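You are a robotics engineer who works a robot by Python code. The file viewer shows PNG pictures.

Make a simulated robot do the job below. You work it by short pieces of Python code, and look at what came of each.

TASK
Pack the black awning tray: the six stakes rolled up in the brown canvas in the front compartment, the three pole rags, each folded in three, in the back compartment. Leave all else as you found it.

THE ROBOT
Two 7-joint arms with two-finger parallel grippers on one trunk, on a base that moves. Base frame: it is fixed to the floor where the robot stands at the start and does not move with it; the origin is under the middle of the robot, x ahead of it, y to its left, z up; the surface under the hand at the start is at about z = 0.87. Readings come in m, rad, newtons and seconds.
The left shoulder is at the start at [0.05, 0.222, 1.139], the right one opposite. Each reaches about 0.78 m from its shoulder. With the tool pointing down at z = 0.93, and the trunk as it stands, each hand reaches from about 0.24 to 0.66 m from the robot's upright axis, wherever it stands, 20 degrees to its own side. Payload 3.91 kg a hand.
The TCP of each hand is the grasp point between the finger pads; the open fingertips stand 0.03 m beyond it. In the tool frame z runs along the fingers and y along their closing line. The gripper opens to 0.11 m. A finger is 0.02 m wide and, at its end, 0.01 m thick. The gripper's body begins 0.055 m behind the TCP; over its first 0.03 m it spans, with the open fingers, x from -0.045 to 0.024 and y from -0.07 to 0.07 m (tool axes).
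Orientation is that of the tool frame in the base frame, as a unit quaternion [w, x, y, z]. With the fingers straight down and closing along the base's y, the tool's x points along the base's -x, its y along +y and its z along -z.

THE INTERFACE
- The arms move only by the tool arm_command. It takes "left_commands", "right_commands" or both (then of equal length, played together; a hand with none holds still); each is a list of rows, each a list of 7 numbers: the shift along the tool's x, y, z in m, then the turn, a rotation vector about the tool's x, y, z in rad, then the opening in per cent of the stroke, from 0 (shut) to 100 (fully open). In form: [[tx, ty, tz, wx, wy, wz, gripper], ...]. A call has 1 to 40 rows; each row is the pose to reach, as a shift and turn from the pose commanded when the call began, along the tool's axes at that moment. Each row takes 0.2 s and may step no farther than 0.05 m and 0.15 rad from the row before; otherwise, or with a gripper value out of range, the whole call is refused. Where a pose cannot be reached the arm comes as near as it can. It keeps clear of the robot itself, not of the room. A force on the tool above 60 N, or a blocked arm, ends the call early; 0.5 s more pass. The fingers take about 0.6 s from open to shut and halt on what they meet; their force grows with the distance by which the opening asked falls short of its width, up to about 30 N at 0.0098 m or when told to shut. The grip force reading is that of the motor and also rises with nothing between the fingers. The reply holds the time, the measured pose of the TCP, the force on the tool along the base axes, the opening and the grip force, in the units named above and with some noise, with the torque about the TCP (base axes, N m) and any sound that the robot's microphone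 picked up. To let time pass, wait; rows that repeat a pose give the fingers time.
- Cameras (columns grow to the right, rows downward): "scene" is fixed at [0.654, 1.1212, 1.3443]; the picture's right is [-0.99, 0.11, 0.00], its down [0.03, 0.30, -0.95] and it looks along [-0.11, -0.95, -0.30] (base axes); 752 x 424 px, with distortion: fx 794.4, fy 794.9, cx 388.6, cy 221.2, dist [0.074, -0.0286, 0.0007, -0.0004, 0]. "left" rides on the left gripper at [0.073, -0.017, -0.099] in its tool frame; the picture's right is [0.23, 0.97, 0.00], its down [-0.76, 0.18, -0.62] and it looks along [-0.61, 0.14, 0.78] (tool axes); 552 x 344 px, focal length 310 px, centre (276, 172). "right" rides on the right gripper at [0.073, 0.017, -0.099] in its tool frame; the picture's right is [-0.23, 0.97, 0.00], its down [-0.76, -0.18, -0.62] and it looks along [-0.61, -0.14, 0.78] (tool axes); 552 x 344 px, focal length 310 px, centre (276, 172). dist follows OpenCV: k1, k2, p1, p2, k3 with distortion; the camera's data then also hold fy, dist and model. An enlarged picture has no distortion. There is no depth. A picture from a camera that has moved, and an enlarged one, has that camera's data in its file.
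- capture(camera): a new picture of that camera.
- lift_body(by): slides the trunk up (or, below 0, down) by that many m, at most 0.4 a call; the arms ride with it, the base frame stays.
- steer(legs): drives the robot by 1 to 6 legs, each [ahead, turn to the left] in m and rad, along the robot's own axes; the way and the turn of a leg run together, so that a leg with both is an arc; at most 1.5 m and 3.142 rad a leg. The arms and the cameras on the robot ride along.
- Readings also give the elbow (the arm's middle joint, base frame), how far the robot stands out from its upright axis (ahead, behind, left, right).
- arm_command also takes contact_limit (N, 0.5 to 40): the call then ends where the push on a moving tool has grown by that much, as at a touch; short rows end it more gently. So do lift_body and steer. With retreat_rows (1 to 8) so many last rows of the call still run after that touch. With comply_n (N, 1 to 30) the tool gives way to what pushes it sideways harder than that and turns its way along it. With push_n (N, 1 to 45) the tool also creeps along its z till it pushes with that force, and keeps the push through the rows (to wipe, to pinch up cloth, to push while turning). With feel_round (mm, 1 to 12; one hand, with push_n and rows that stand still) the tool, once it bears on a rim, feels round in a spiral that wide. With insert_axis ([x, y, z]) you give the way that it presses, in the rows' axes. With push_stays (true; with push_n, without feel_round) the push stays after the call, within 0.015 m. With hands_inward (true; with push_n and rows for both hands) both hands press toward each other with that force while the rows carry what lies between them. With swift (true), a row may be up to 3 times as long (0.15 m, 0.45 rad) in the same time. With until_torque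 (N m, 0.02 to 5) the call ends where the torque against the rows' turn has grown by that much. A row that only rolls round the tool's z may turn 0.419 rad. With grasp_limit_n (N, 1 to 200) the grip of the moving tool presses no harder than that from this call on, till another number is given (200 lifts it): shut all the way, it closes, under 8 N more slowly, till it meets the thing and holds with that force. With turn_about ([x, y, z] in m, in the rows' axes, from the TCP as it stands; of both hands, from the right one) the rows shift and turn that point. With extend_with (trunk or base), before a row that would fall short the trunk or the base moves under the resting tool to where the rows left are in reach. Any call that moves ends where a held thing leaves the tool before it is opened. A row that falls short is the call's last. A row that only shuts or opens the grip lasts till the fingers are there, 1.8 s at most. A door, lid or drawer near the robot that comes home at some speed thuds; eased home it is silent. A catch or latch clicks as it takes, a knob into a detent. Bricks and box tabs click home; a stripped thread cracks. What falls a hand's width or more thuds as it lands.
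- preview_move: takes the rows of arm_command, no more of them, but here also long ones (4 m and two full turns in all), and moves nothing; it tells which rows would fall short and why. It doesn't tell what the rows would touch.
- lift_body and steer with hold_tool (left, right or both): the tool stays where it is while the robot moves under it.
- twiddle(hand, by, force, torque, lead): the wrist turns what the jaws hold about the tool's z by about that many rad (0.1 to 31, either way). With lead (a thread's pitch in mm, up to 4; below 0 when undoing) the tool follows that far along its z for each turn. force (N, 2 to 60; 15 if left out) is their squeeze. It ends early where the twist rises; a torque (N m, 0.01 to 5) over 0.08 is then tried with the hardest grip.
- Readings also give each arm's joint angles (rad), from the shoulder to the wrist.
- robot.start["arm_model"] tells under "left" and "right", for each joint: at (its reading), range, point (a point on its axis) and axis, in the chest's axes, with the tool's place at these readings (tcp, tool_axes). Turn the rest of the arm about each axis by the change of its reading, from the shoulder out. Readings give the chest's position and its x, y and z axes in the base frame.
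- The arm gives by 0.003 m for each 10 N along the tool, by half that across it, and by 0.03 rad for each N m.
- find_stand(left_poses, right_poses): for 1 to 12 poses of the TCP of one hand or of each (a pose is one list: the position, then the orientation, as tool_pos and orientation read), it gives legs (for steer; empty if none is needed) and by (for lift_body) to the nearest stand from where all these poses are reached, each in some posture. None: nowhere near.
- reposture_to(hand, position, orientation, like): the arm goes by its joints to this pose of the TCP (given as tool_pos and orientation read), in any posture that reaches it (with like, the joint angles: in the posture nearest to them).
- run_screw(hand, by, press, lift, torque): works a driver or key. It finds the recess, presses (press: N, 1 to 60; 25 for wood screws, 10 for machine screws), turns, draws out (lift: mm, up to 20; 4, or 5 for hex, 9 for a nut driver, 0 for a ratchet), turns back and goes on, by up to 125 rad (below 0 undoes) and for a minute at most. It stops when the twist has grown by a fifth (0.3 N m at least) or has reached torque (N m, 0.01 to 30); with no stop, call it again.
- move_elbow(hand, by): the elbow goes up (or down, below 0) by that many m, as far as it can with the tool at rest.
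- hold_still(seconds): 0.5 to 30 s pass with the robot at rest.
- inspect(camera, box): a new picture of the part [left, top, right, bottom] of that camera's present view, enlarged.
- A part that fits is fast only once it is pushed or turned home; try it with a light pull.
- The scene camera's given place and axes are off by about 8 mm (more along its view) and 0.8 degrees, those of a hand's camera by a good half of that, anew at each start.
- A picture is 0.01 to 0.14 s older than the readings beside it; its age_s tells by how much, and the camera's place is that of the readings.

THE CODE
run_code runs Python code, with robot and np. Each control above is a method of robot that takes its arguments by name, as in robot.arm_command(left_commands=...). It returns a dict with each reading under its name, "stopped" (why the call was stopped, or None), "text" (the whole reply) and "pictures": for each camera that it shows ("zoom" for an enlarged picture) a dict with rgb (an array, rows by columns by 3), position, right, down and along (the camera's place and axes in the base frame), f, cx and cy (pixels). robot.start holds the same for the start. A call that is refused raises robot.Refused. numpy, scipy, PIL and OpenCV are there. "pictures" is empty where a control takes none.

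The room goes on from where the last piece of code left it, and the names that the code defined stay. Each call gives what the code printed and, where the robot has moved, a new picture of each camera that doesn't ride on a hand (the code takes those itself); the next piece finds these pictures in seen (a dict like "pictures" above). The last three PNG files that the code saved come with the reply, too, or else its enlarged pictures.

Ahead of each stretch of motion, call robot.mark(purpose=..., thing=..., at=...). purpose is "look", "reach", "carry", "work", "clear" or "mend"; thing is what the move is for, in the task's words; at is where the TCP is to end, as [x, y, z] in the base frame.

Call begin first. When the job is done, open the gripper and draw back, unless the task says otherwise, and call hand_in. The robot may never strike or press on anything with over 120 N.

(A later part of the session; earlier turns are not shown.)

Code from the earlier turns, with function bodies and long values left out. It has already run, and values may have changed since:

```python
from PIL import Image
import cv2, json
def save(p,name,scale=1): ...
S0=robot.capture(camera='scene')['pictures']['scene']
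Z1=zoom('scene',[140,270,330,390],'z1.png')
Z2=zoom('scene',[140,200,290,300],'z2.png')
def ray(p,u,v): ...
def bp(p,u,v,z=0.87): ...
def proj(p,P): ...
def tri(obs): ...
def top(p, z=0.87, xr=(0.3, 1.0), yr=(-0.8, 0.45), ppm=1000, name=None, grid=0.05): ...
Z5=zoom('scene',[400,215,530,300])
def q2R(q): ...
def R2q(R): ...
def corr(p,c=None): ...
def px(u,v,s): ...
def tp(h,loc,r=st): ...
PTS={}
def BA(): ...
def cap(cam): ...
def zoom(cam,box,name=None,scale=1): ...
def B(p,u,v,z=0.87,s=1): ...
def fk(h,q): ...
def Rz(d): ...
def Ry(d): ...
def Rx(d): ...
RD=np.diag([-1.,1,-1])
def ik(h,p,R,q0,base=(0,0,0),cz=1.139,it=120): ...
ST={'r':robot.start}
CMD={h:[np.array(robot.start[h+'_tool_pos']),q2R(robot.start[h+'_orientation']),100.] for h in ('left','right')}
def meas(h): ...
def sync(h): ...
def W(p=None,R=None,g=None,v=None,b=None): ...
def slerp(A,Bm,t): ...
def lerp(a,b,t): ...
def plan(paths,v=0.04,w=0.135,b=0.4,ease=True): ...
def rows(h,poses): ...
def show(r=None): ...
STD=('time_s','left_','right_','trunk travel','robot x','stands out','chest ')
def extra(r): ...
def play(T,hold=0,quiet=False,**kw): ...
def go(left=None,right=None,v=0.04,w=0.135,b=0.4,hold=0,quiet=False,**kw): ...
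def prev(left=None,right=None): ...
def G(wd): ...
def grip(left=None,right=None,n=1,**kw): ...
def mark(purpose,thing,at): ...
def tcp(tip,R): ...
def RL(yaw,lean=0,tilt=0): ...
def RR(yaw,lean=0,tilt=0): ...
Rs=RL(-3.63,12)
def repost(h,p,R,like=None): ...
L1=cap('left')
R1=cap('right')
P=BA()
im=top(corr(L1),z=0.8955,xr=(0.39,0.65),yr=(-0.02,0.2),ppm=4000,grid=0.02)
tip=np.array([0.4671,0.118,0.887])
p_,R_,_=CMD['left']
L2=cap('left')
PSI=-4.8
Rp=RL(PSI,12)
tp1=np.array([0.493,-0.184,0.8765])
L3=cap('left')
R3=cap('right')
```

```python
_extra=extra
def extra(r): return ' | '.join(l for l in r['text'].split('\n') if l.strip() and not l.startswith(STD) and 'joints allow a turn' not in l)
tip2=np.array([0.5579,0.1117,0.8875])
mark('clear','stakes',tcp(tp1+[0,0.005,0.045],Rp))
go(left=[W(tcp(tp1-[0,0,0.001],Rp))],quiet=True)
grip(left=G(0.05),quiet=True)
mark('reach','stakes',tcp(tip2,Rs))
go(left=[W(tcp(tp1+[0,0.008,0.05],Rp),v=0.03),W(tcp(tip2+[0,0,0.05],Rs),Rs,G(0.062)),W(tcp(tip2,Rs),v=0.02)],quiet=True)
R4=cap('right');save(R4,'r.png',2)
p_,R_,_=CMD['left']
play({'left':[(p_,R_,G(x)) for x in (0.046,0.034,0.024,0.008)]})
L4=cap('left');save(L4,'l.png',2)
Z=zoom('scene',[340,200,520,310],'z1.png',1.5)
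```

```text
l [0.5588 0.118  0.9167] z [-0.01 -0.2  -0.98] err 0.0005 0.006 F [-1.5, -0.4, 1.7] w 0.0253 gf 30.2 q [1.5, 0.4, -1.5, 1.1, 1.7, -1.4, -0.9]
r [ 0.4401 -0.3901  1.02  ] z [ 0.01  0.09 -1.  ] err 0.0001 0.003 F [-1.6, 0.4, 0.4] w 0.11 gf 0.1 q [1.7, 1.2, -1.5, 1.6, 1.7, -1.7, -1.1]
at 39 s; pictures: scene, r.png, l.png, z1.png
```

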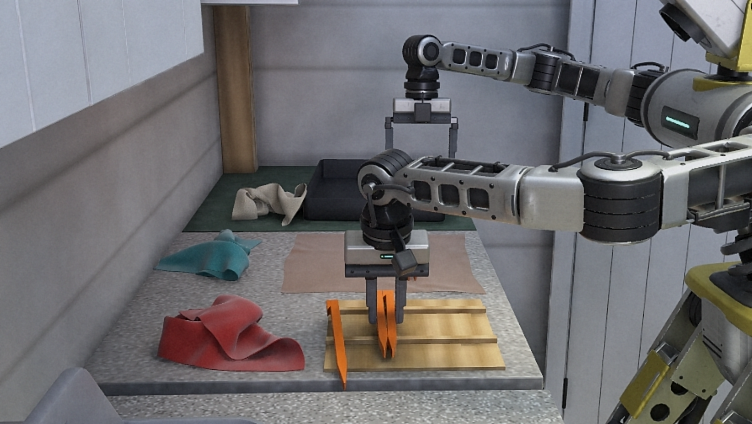

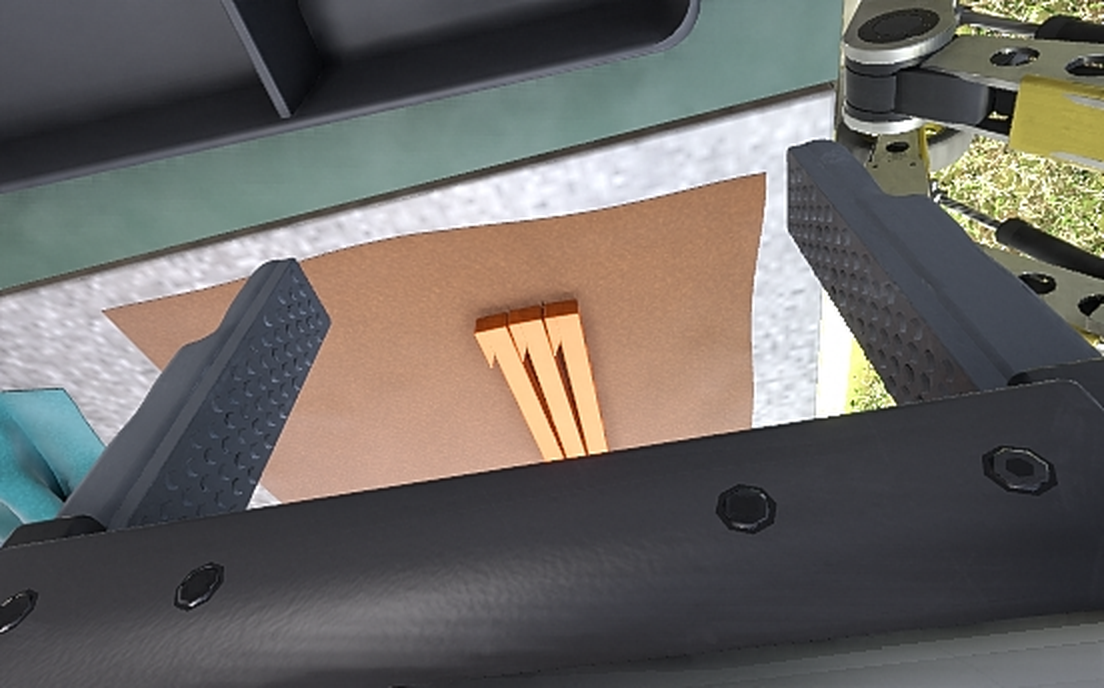

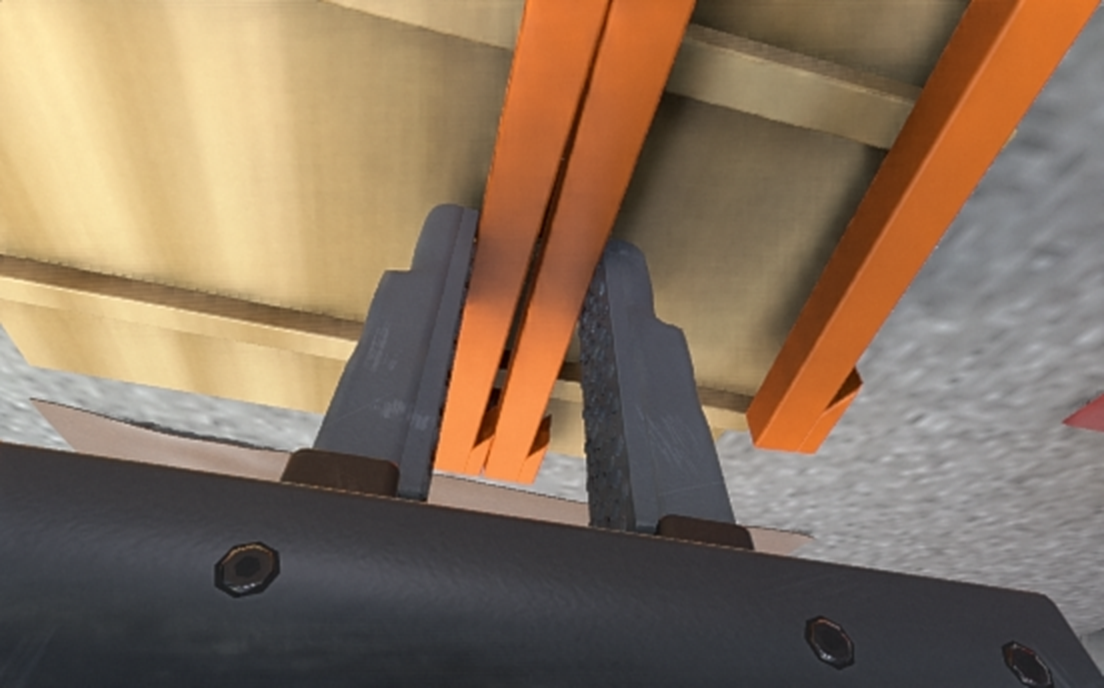

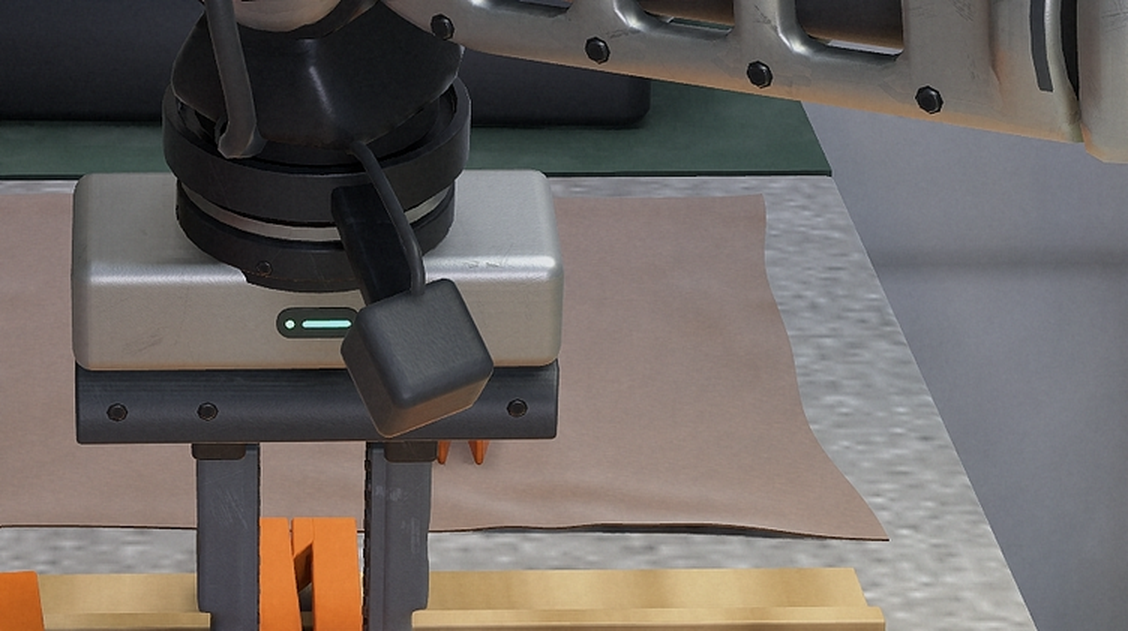

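```python
EX=Rz(PSI)[:,0];EY=Rz(PSI)[:,1];EZ=np.array([0,0,1.])
Rp2=RL(PSI-0.8,12);tp2=tp1-0.0075*EX;tp2[2]=0.888
mark('carry','stakes',tcp(tp2,Rp2))
go(left=[W(tcp(tip2+[0,-0.005,0.045],Rs),v=0.03),W(tcp(tp2+[0,0.005,0.045],Rp2),Rp2),W(tcp(tp2,Rp2),v=0.02)])
L5=cap('left');save(L5,'l.png',2)
zoom('right',[200,120,360,240],'r.png',2)
Z=zoom('scene',[350,215,475,290],'z1.png',1.5)
```

```text
l [ 0.4858 -0.1776  0.9167] z [-0.02 -0.2  -0.98] err 0.0008 0.004 F [-1.2, 2.2, 1.4] w 0.0253 gf 30.7 q [1.5, -0.4, -1.5, 0.6, 1.6, -1.4, -0.7]
r [ 0.4401 -0.3902  1.0199] z [ 0.01  0.09 -1.  ] err 0.0002 0.003 F [-1.1, 0.3, 1.9] w 0.11 gf 0.0 q [1.7, 1.2, -1.5, 1.6, 1.7, -1.7, -1.1]
at 46 s; pictures: scene, l.png, r.png, z1.png
```

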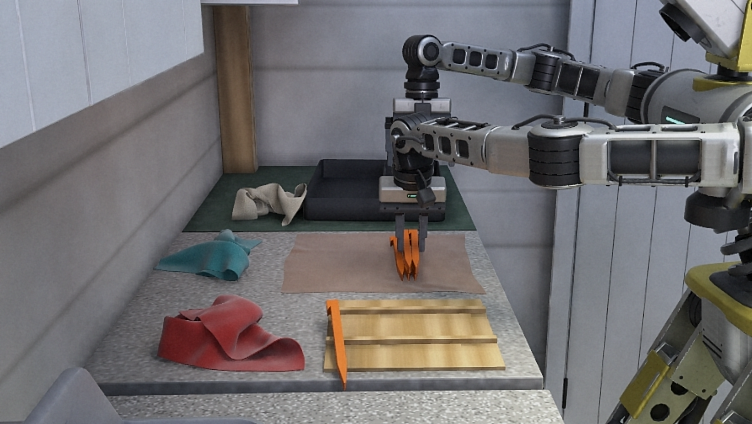

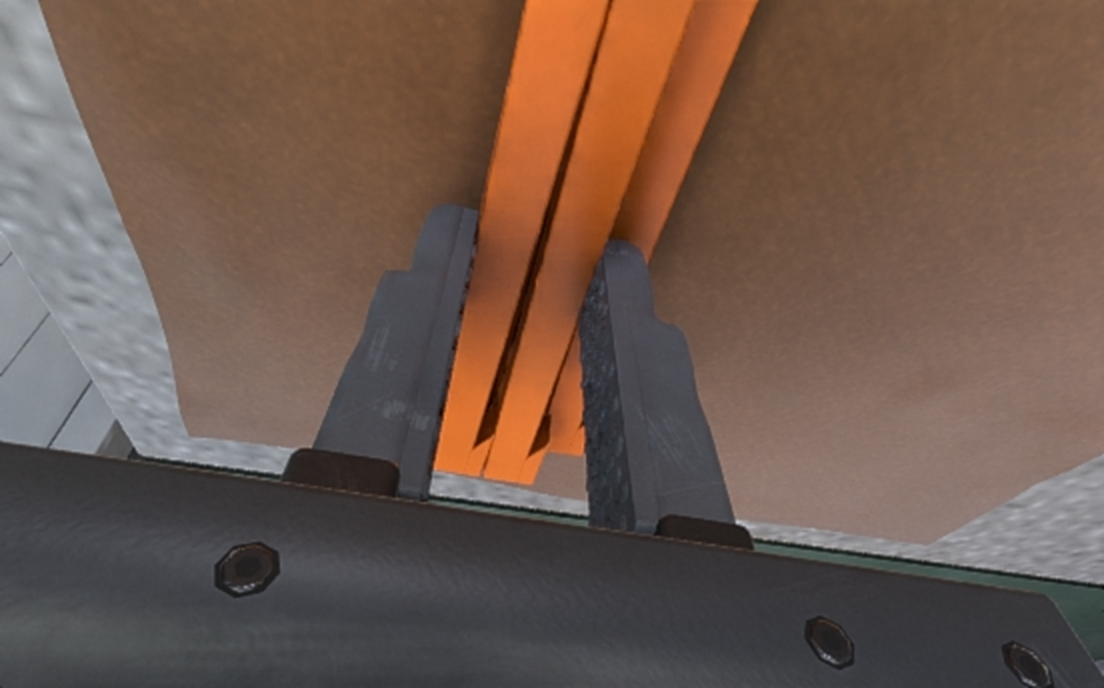

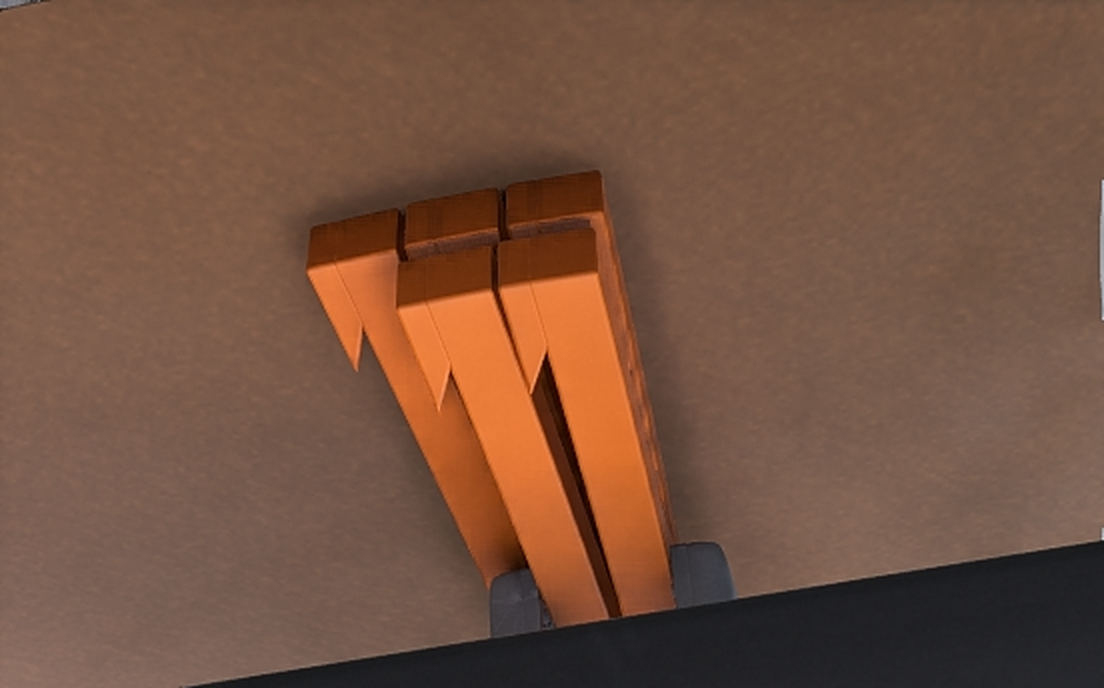

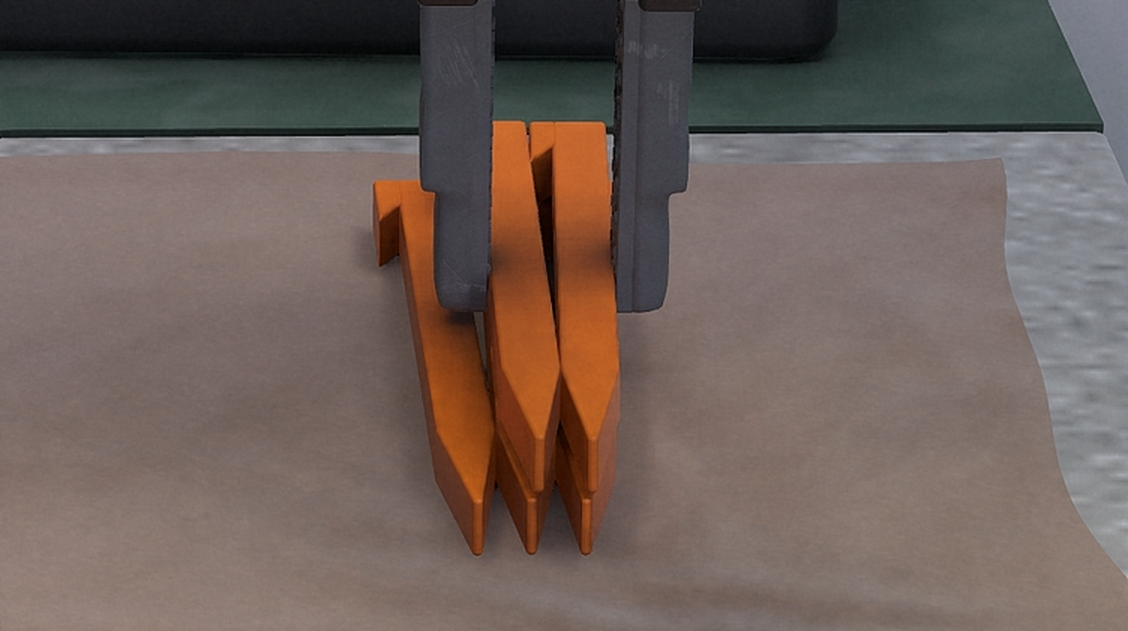

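```python
R6=RL(2.0,18.9);tip6=np.array([0.6244,0.166,0.8952-0.0042])
mark('clear','stakes',tcp(tp2+[0,0.008,0.045],Rp2))
grip(left=G(0.034),quiet=True)
mark('reach','stakes',tcp(tip6,R6))
go(left=[W(tcp(tp2+[0,0.008,0.045],Rp2),v=0.03),W(tcp(tip6+[-0.003,0,0.05],R6),R6,G(0.034)),W(tcp(tip6,R6),v=0.02)],quiet=True)
grip(left=0)
L6=cap('left');save(L6,'l.png',2)
zoom('right',[200,120,360,240],'r.png',2)
Z=zoom('scene',[285,290,410,390],'z1.png',1.5)
```

```text
l [0.624  0.1762 0.9191] z [ 0.01 -0.32 -0.95] err 0.0006 0.005 F [-2.0, -0.2, 1.3] w 0.011 gf 30.1 q [1.5, 0.3, -1.4, 0.6, 1.7, -1.5, -1.3]
r [ 0.4401 -0.3901  1.02  ] z [ 0.01  0.09 -1.  ] err 0.0001 0.003 F [-0.9, -0.2, 0.1] w 0.11 gf 0.1 q [1.7, 1.2, -1.5, 1.6, 1.7, -1.7, -1.1]
at 51 s; pictures: scene, l.png, r.png, z1.png
```

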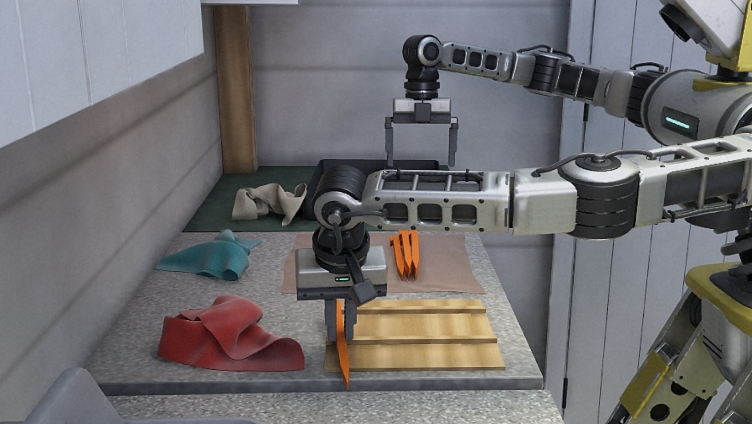

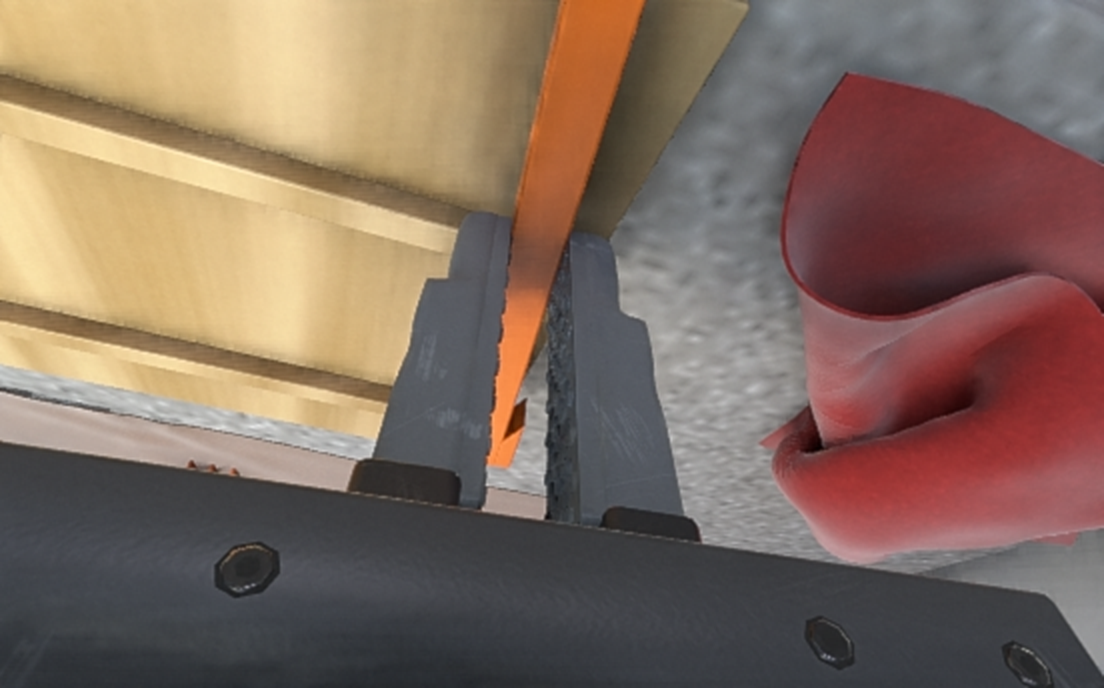

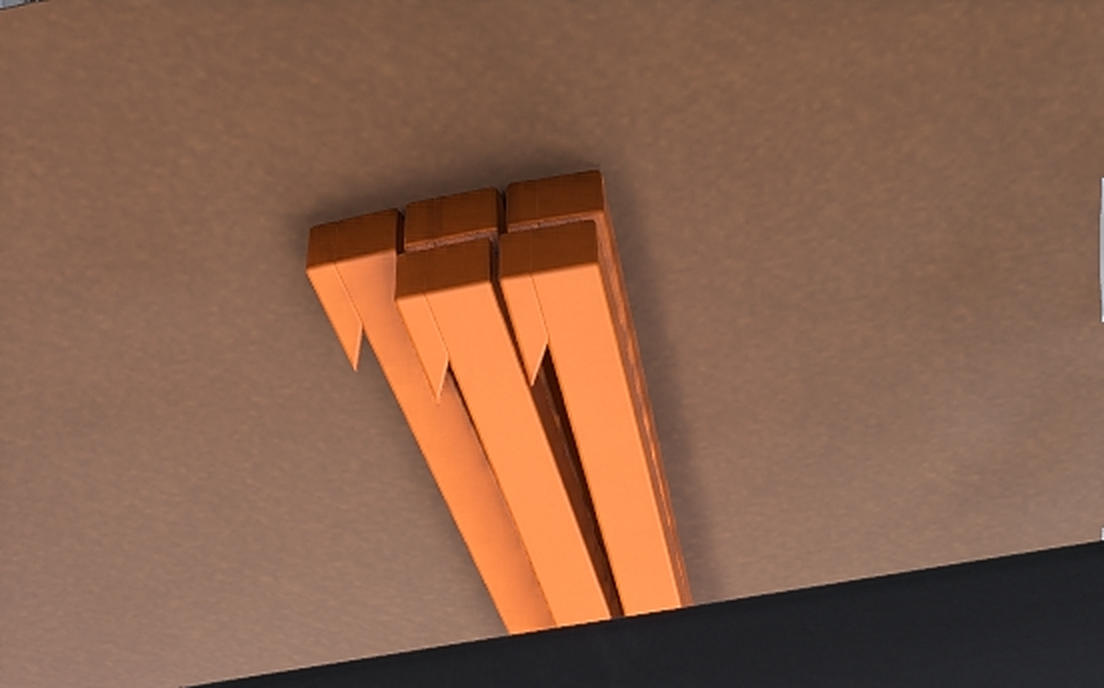

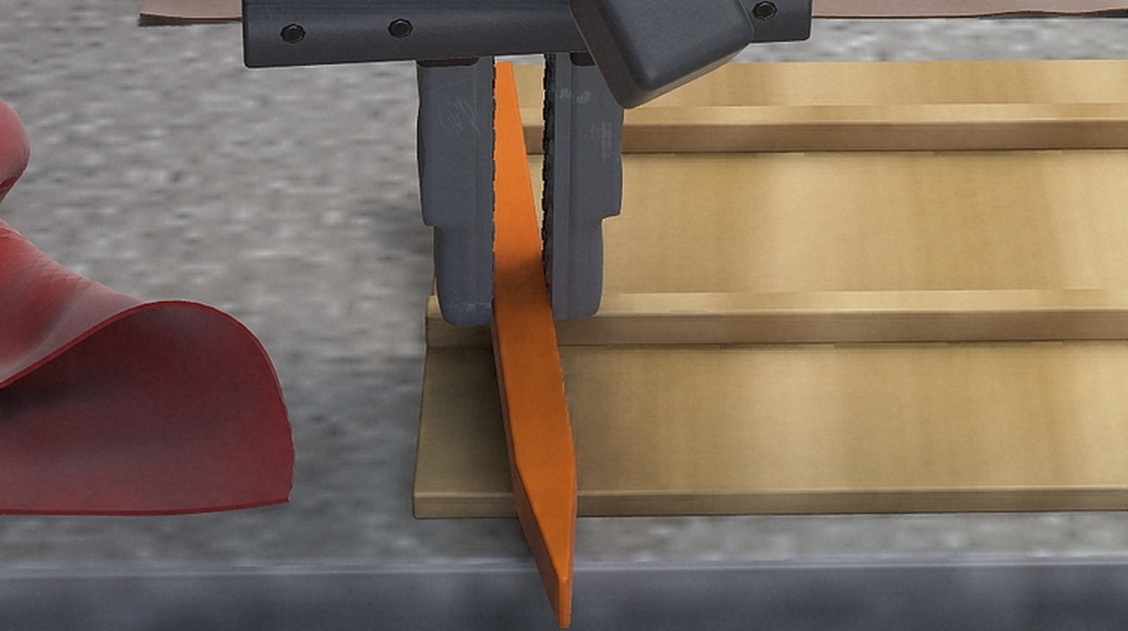

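```python
Rp3=RL(PSI+1.3,12.5);tp3=tp1+0.0148*EX+0.003*EY;tp3[2]=0.899
wps=[W(tcp(tip6+[-0.005,-0.005,0.045],R6),v=0.03),W(tcp(tp3+[0,0.012,0.04],Rp3),Rp3),W(tcp(tp3,Rp3),v=0.02)]
prev(left=wps)
mark('carry','stakes',tcp(tp3,Rp3))
go(left=wps)
L7=cap('left');save(L7,'l.png',2)
zoom('right',[200,120,360,240],'r.png',2)
Z=zoom('scene',[350,215,475,290],'z1.png',1.5)
```

```text
left hand would fall short: row 3 (row 3: joint 2 at its end (1 is at the shoulder); short by 0.019 m and 0.0 rad; no clear posture reaches the last pose from here; it does with the base 0.1 m ahead and 0.0 to the left; it does with the tool turned by [-0.017, -0.262, 0.052] rad about the base axes; with extend_with the robot looks for a place from which the rows are in reach)
>> left hand out of reach, approached as far as the arm can: row 13 (row 13: joint 2 at its end (1 is at the shoulder); short by 0.008 m and 0.0 rad)
off left [-0.0009  0.0065  0.0156]
l [ 0.5075 -0.1693  0.9439] z [-0.01 -0.22 -0.98] err 0.0169 0.001 F [-0.1, 1.1, 1.6] w 0.011 gf 30.2 q [1.6, -0.4, -1.6, 0.5, 1.7, -1.4, -0.8]
r [ 0.4402 -0.3898  1.0201] z [ 0.01  0.09 -1.  ] err 0.0003 0.005 F [-1.8, 0.1, 0.8] w 0.11 gf 0.1 q [1.7, 1.2, -1.5, 1.6, 1.7, -1.7, -1.1]
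at 54 s; pictures: scene, l.png, r.png, z1.png
```

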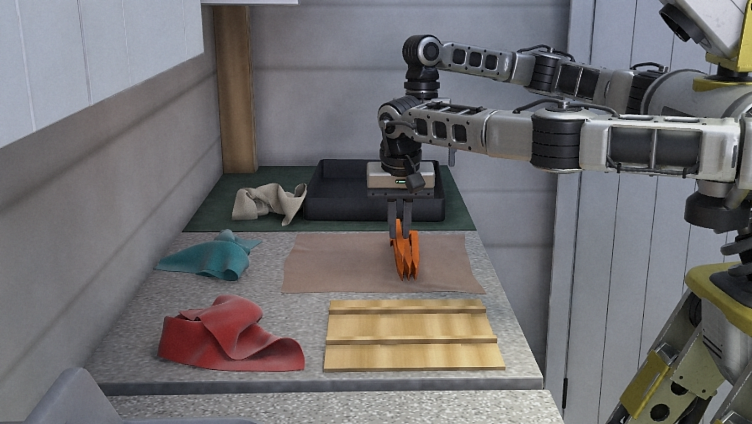

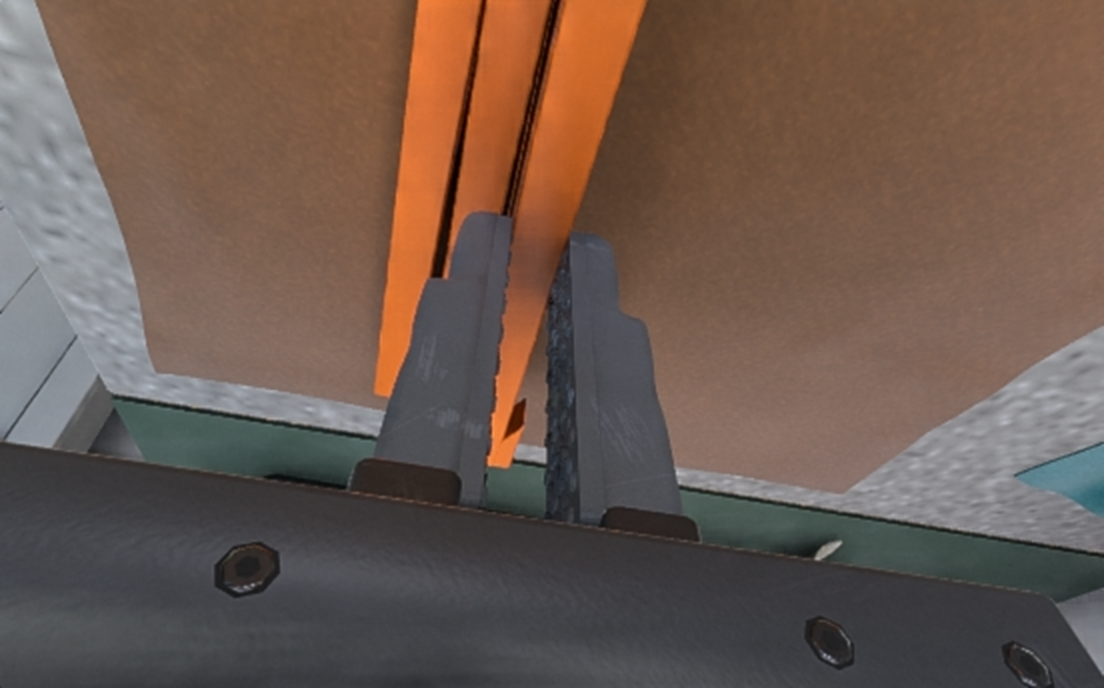

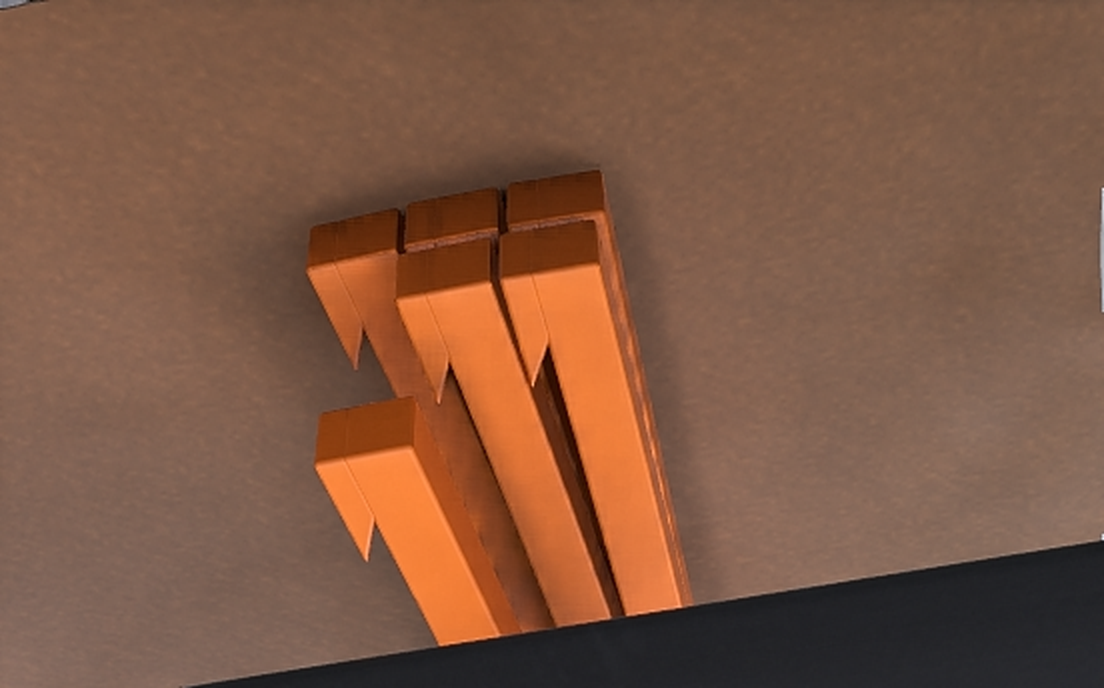

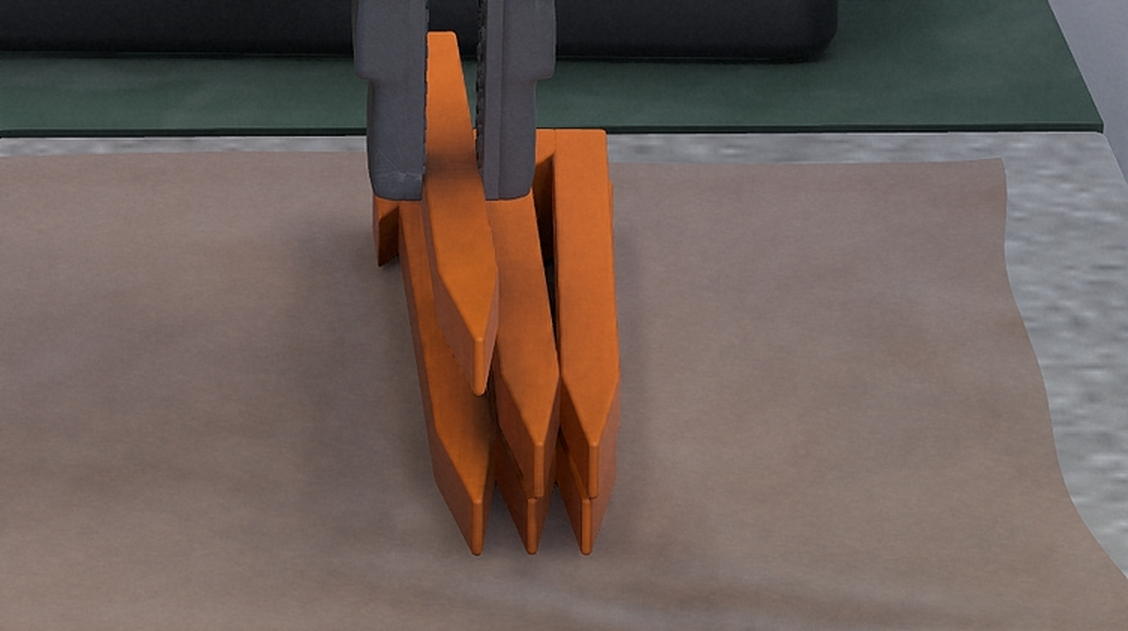

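```python
ZR=zoom('right',[200,120,360,240])
def T2(*obs): 
    X,res=tri([(corr(p),*px(u,v,s)) for p,u,v,s in obs]);return np.round(X,4),res
def loc(X): return np.round([(X-tp1)@EX,(X-tp1)@EY,X[2]],4)
print('s6 head',loc(T2((Z,456,32,1.5),(ZR,414,444,2))[0]))
print('s4 head',loc(T2((Z,605,129,1.5),(ZR,600,262,2))[0]))
print('s5 hook',loc(B(ZR,396,297,0.895,2)),'s3 hook',loc(B(ZR,308,268,0.883,2)))
sync('left')
prev(left=[W(CMD['left'][0]+[0,0,-0.016])])
```

```text
s6 head [ 0.0088 -0.0807  0.9169]
s4 head [-0.0245 -0.0896  0.8918]
s5 hook [ 0.009  -0.0929  0.895 ] s3 hook [ 0.0252 -0.0923  0.883 ]
every row is in reach
at 54 s; pictures: scene, 063_zoom.png
```

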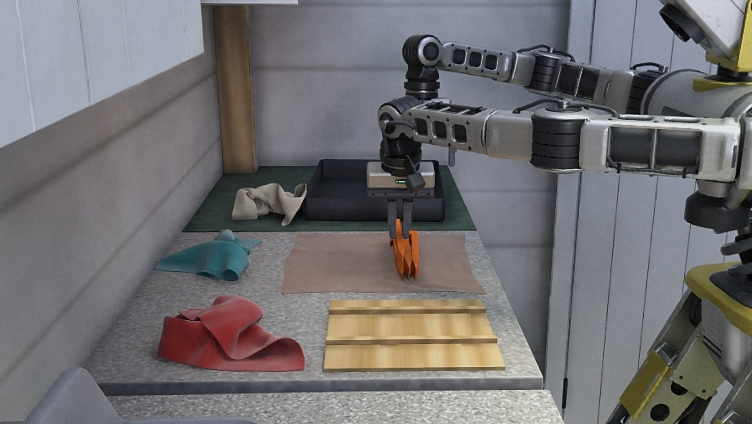

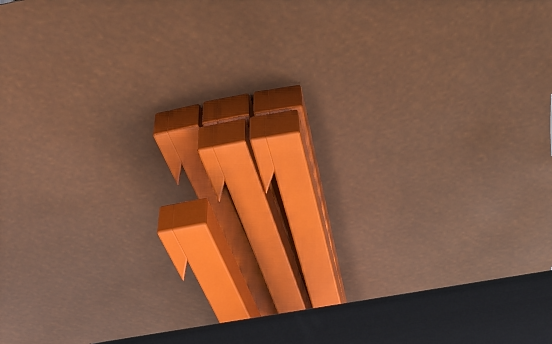

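```python
p_,R_,_=CMD['left']
pt=p_+0.0008*EX+0.002*EY+[0,0,-0.0168]
mark('carry','stakes',pt)
go(left=[W(pt,Rz(0.4)@R_,v=0.012)])
mark('clear','stakes',pt+[-0.03,0.09,0.07])
grip(left=G(0.022),quiet=True)
go(left=[W(pt+[0,0.012,0.035],v=0.025),W([0.46,-0.085,1.0],RL(PSI,5),G(0.04))])
L7=cap('left');save(L7,'l.png',2)
zoom('right',[200,120,360,240],'r.png',2)
Z=zoom('scene',[350,215,475,290],'z1.png',1.5)
```

```text
l [ 0.5084 -0.1675  0.9292] z [-0.01 -0.23 -0.97] err 0.0021 0.011 F [-1.8, 0.0, 4.7] w 0.011 gf 30.1 q [1.5, -0.4, -1.6, 0.5, 1.7, -1.4, -0.7]
r [ 0.4398 -0.3898  1.0203] z [ 0.01  0.09 -1.  ] err 0.0004 0.002 F [-1.5, -0.1, 0.5] w 0.11 gf 0.0 q [1.7, 1.2, -1.5, 1.6, 1.7, -1.7, -1.1]
l [ 0.4596 -0.0847  1.0003] z [-0.   -0.09 -1.  ] err 0.0006 0.007 F [-2.8, 0.4, 0.1] w 0.04 gf 0.1 q [1.7, -0.0, -1.6, 1.2, 1.7, -1.5, -0.4]
r [ 0.4401 -0.3901  1.02  ] z [ 0.01  0.09 -1.  ] err 0.0001 0.003 F [-1.0, 1.2, -0.1] w 0.11 gf 0.2 q [1.7, 1.2, -1.5, 1.6, 1.7, -1.7, -1.1]
at 58 s; pictures: scene, l.png, r.png, z1.png
```

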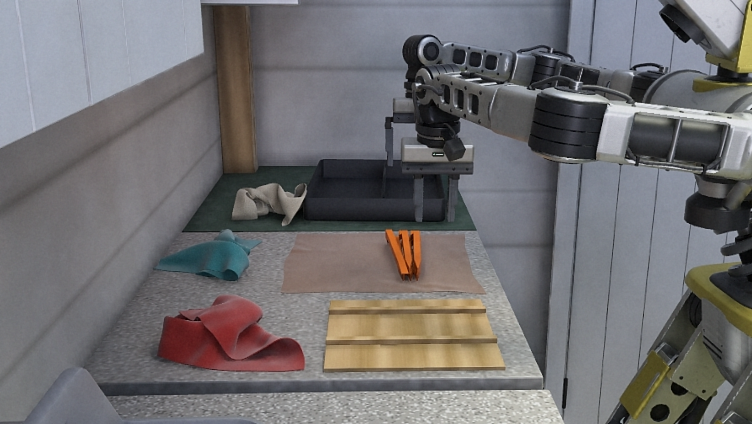

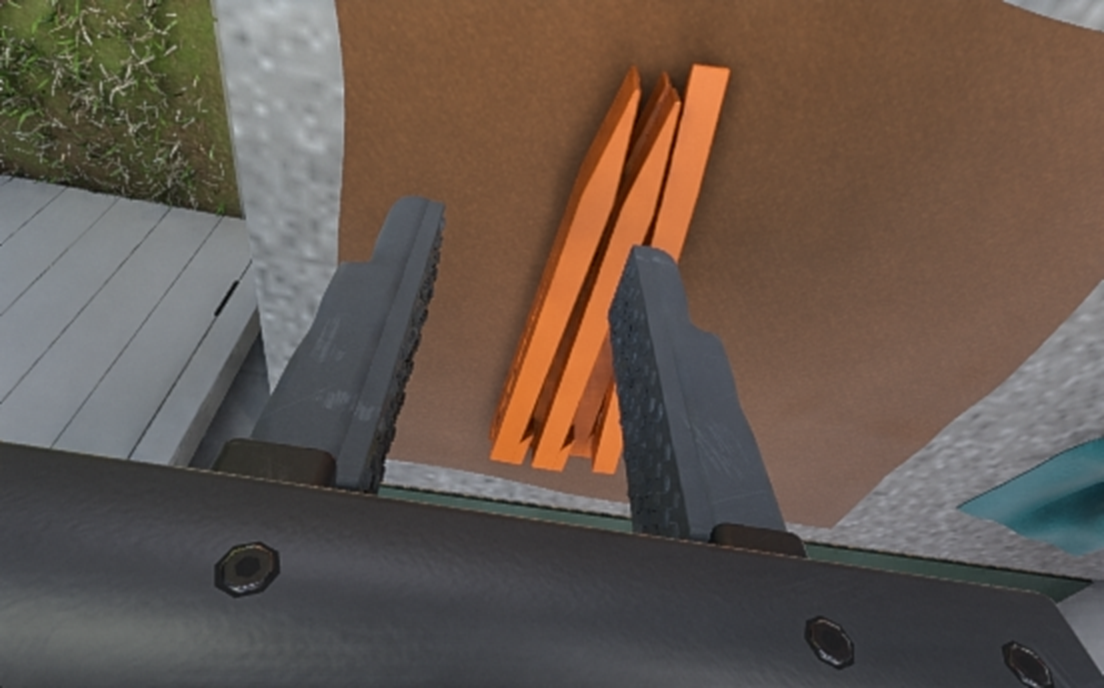

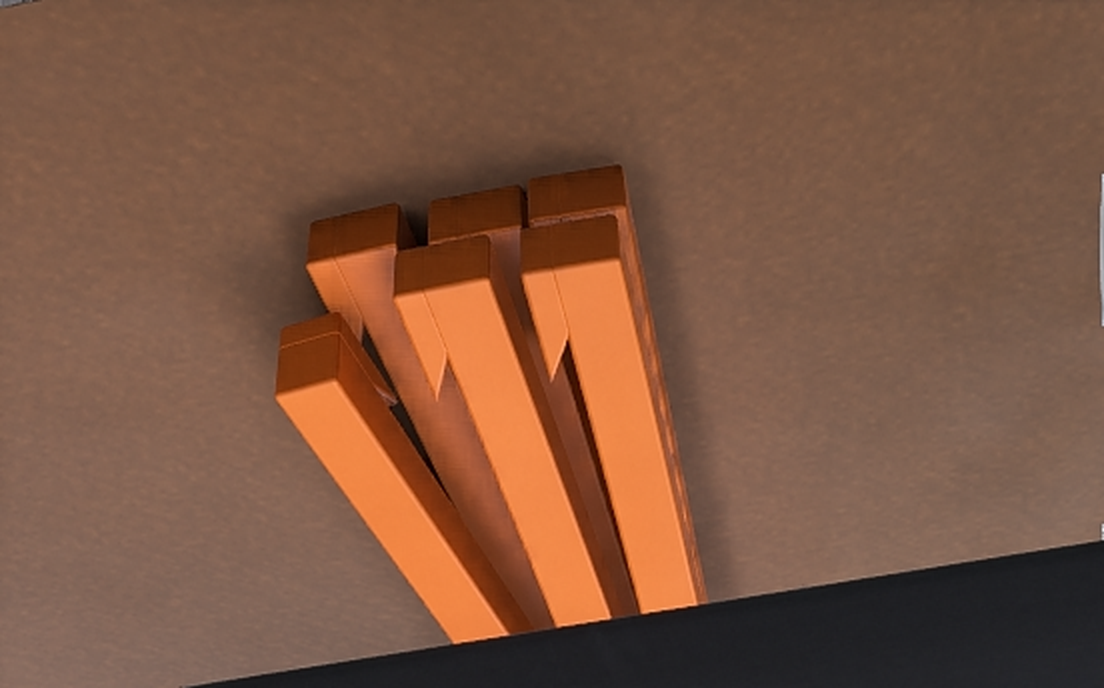

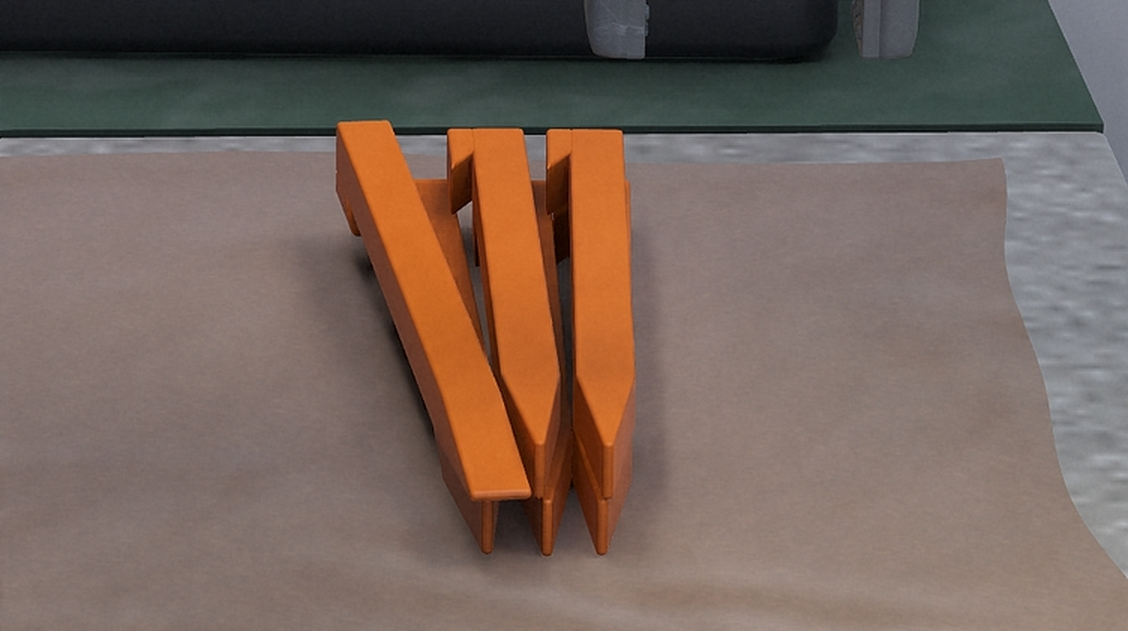

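```python
print('door foot',B(L7,0,178,0.0,2),B(L7,120,197,0.0,2),B(L7,245,218,0.0,2),B(L1,10,196,0,2),B(L1,200,224,0,2))
print('wall/mat',B(S0,520,333,0.872,2),B(S0,635,334,0.872,2))
Z=zoom('scene',[480,0,752,424],'z1.png',2)
print(ST['r']['text'])
Sn=cap('scene')
print('hinge',T2((Sn,1131,787,2),(L7,227,298,2)))
```

```text
door foot [-0.5417 -0.7609  0.    ] [-0.3214 -0.7679  0.    ] [-0.0825 -0.7786  0.    ] [-0.5782 -0.7643  0.    ] [-0.1957 -0.7651  0.    ]
wall/mat [ 0.7849 -0.8973  0.872 ] [ 0.6385 -0.8802  0.872 ]
time_s: 57.7
left_tool_pos: [0.4596, -0.0847, 1.0003]
left_orientation: [0.033, 0.735, 0.676, -0.033]
left_wrist_force: [-2.8, 0.4, 0.1]
left_moment: [-0.22, -0.17, 0.09]
left_gripper_width: 0.04
left_finger_force: 0.1
left_joint angles: [1.693, -0.017, -1.566, 1.208, 1.717, -1.531, -0.426]
left_elbow: [0.345, 0.197, 1.174]
right_tool_pos: [0.4401, -0.3901, 1.02]
right_orientation: [0.033, -0.677, 0.735, 0.03]
right_wrist_force: [-1.0, 1.2, -0.1]
right_moment: [-0.18, -0.09, -0.14]
right_gripper_width: 0.11
right_finger_force: 0.2
right_joint angles: [1.7, 1.222, -1.503, 1.604, 1.702, -1.717, -1.089]
right_elbow: [0.169, -0.495, 1.155]
left joints allow a turn about the tool's z of: [2.443, -3.491]
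trunk travel left (down, up): [-0.381, 0.101]
robot x, y, heading: [-0.002, 0.0017, 0.0]
stands out: [0.52, 0.29, 0.29, 0.55]
chest position: [-0.0, -0.0, 1.138]
chest axes: [[1.0, 0.0, 0.0], [0.0, 1.0, 0.0], [0.0, 0.0, 1.0]]
hinge (array([-0.0228, -0.7762,  0.248 ]), array([0., 0.]))
at 58 s; pictures: z1.png
```

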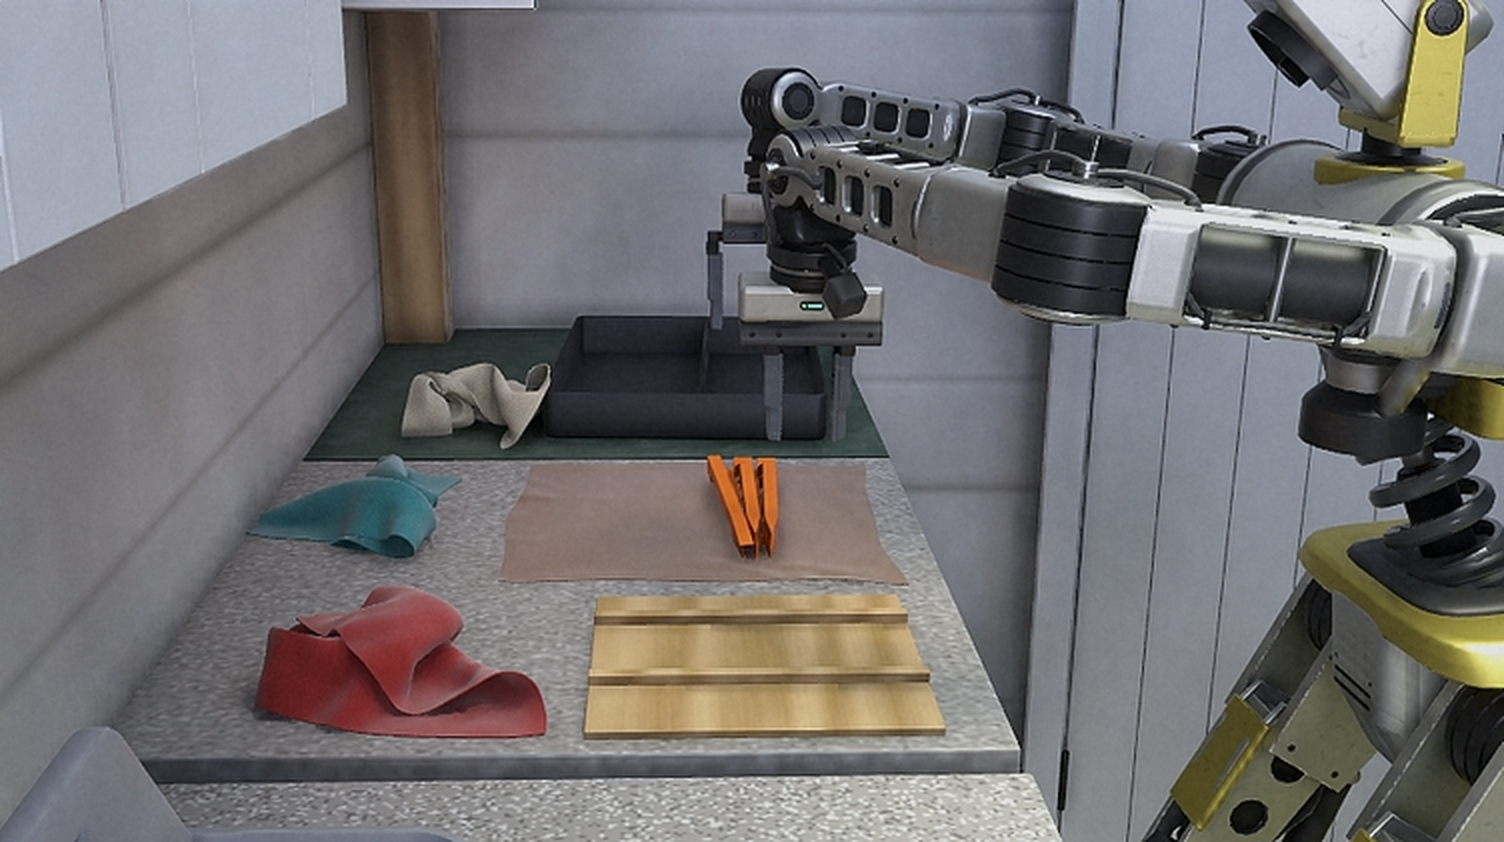

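```python
QL0=np.array([1.6,0.3,-1.55,1.4,1.6,-1.5,-0.3]);QR0=np.array([1.6,0.5,-1.55,1.4,1.6,-1.5,-0.5])
def mintilt(h,tip,Rf,base,cz,rng=range(0,70,4)):
    for t in rng:
        R=Rf(t);q0=(QL0 if h=='left' else QR0).copy()
        best=None
        for j7 in (-0.4,1.2,-2.0):
            q0[6]=j7;q,e,el=ik(h,tcp(tip,R),R,q0,base,cz,80)
            if e<5e-4: return t,np.round(el[1],2)
    return None
for base in [(0,-0.2,-4),(0,-0.25,-4),(0,-0.25,-12),(0,-0.29,-4),(0,-0.2,-20)]:
    cz=1.10;out=[]
    for h,y,Rf in (('left',-0.115,RL),('right',-0.235,RR)):
        q,e,_=ik(h,[0.42,y,0.9],Rf(PSI),QL0 if h=='left' else QR0,base,1.139);q0=q.copy();rng=[]
        for sg in (-1,1):
            q=q0.copy();best=0
            for th in range(5,75,5):
                q,e,_=ik(h,[0.42+0.085*(y+0.175),y,0.9],Rf(PSI,0,sg*th),q,base,1.139,60)
                if e>1e-3:break
                best=sg*th
            rng.append(best)
        out.append(rng)
    print(base,'roll',out,'trayL',[mintilt('left',[x,-0.46,0.88],lambda t:Rz(a)@Ry(-t)@RD,base,cz) for x in (0.565,0.62) for a in (-6,-30)],
      'trayR',[mintilt('right',[x,-0.68,0.88],lambda t:Rz(-6)@Ry(-t)@RD,base,cz) for x in (0.54,0.6)],'front',mintilt('right',[0.435,-0.6,0.88],lambda t:RR(-6,t),base,1.139))
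```

```text
(0, -0.2, -4) roll [[-70, 55], [-70, 50]] trayL [None, (40, np.float64(-0.13)), None, (56, np.float64(-0.12))] trayR [(0, np.float64(-0.62)), (12, np.float64(-0.6))] front (0, np.float64(-0.69))
(0, -0.25, -4) roll [[-70, 60], [-70, 50]] trayL [(40, np.float64(-0.18)), (24, np.float64(-0.18)), (64, np.float64(-0.18)), (36, np.float64(-0.17))] trayR [(0, np.float64(-0.68)), (4, np.float64(-0.59))] front (0, np.float64(-0.73))
(0, -0.25, -12) roll [[-50, 65], [-70, 35]] trayL [(16, np.float64(-0.22)), (12, np.float64(-0.22)), (32, np.float64(-0.21)), (24, np.float64(-0.2))] trayR [(0, np.float64(-0.64)), (12, np.float64(-0.59))] front (0, np.float64(-0.72))
(0, -0.29, -4) roll [[-70, 60], [-70, 40]] trayL [(20, np.float64(-0.21)), (16, np.float64(-0.2)), (36, np.float64(-0.21)), (28, np.float64(-0.19))] trayR [(0, np.float64(-0.72)), (4, np.float64(-0.66))] front (0, np.float64(-0.76))
(0, -0.2, -20) roll [[-35, 70], [-70, 25]] trayL [(20, np.float64(-0.2)), (16, np.float64(-0.18)), (32, np.float64(-0.21)), (24, np.float64(-0.2))] trayR [(12, np.float64(-0.59)), (28, np.float64(-0.59))] front (0, np.float64(-0.66))
at 58 s; pictures: none, as the robot has not moved
```

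```python
ZR=zoom('right',[380,0,552,215],'r.png',2)
for pose in ([0.70,-0.1,0.93,0,0,1,0],[0.72,-0.25,0.93,0,0,1,0],[0.68,-0.4,0.93,0,0,1,0]):
    print(robot.find_stand(left_poses=[pose])['text'].replace('\n',' '),robot.find_stand(right_poses=[pose])['text'].replace('\n',' '))
def pz(p,R): return [float(x) for x in p]+[float(x) for x in R2q(R)]
print(robot.find_stand(left_poses=[pz([0.57,-0.46,0.91],Rz(-6)@Ry(-20)@RD),pz([0.42,-0.115,0.9],RL(PSI,0,35)),pz([0.42,-0.115,0.9],RL(PSI,0,-55))],right_poses=[pz([0.55,-0.68,0.91],Rz(-6)@Ry(-20)@RD),pz([0.41,-0.235,0.9],RR(PSI,0,35)),pz([0.41,-0.235,0.9],RR(PSI,0,-55))])['text'])
print(robot.find_stand(left_poses=[pz([0.63,-0.1,0.93],RD)],right_poses=[pz([0.63,-0.5,0.93],RD)])['text'])
print(robot.find_stand(left_poses=[pz([0.67,-0.1,0.93],RD)],right_poses=[pz([0.67,-0.5,0.93],RD)])['text'])
print(robot.find_stand(left_poses=[pz([0.71,-0.1,0.93],RD)],right_poses=[pz([0.71,-0.5,0.93],RD)])['text'])
```

```text
legs: [[0.0, -1.571], [0.15, 0.0], [0.0, 0.524]] by: 0.0 legs: [[0.0, 1.047]] by: 0.0
legs: [[0.0, -1.571], [0.3, 0.0], [0.0, 0.524]] by: 0.0 legs: [[0.0, -1.571], [0.15, 0.0], [0.0, 2.618]] by: 0.0
legs: [[0.0, -1.571], [0.375, 0.0], [0.0, 0.524]] by: 0.0 legs: [[0.0, -1.571], [0.225, 0.0], [0.0, 2.618]] by: 0.0
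legs: None
by: None
legs: None
by: None
legs: None
by: None
legs: None
by: None
at 58 s; pictures: scene, r.png
```

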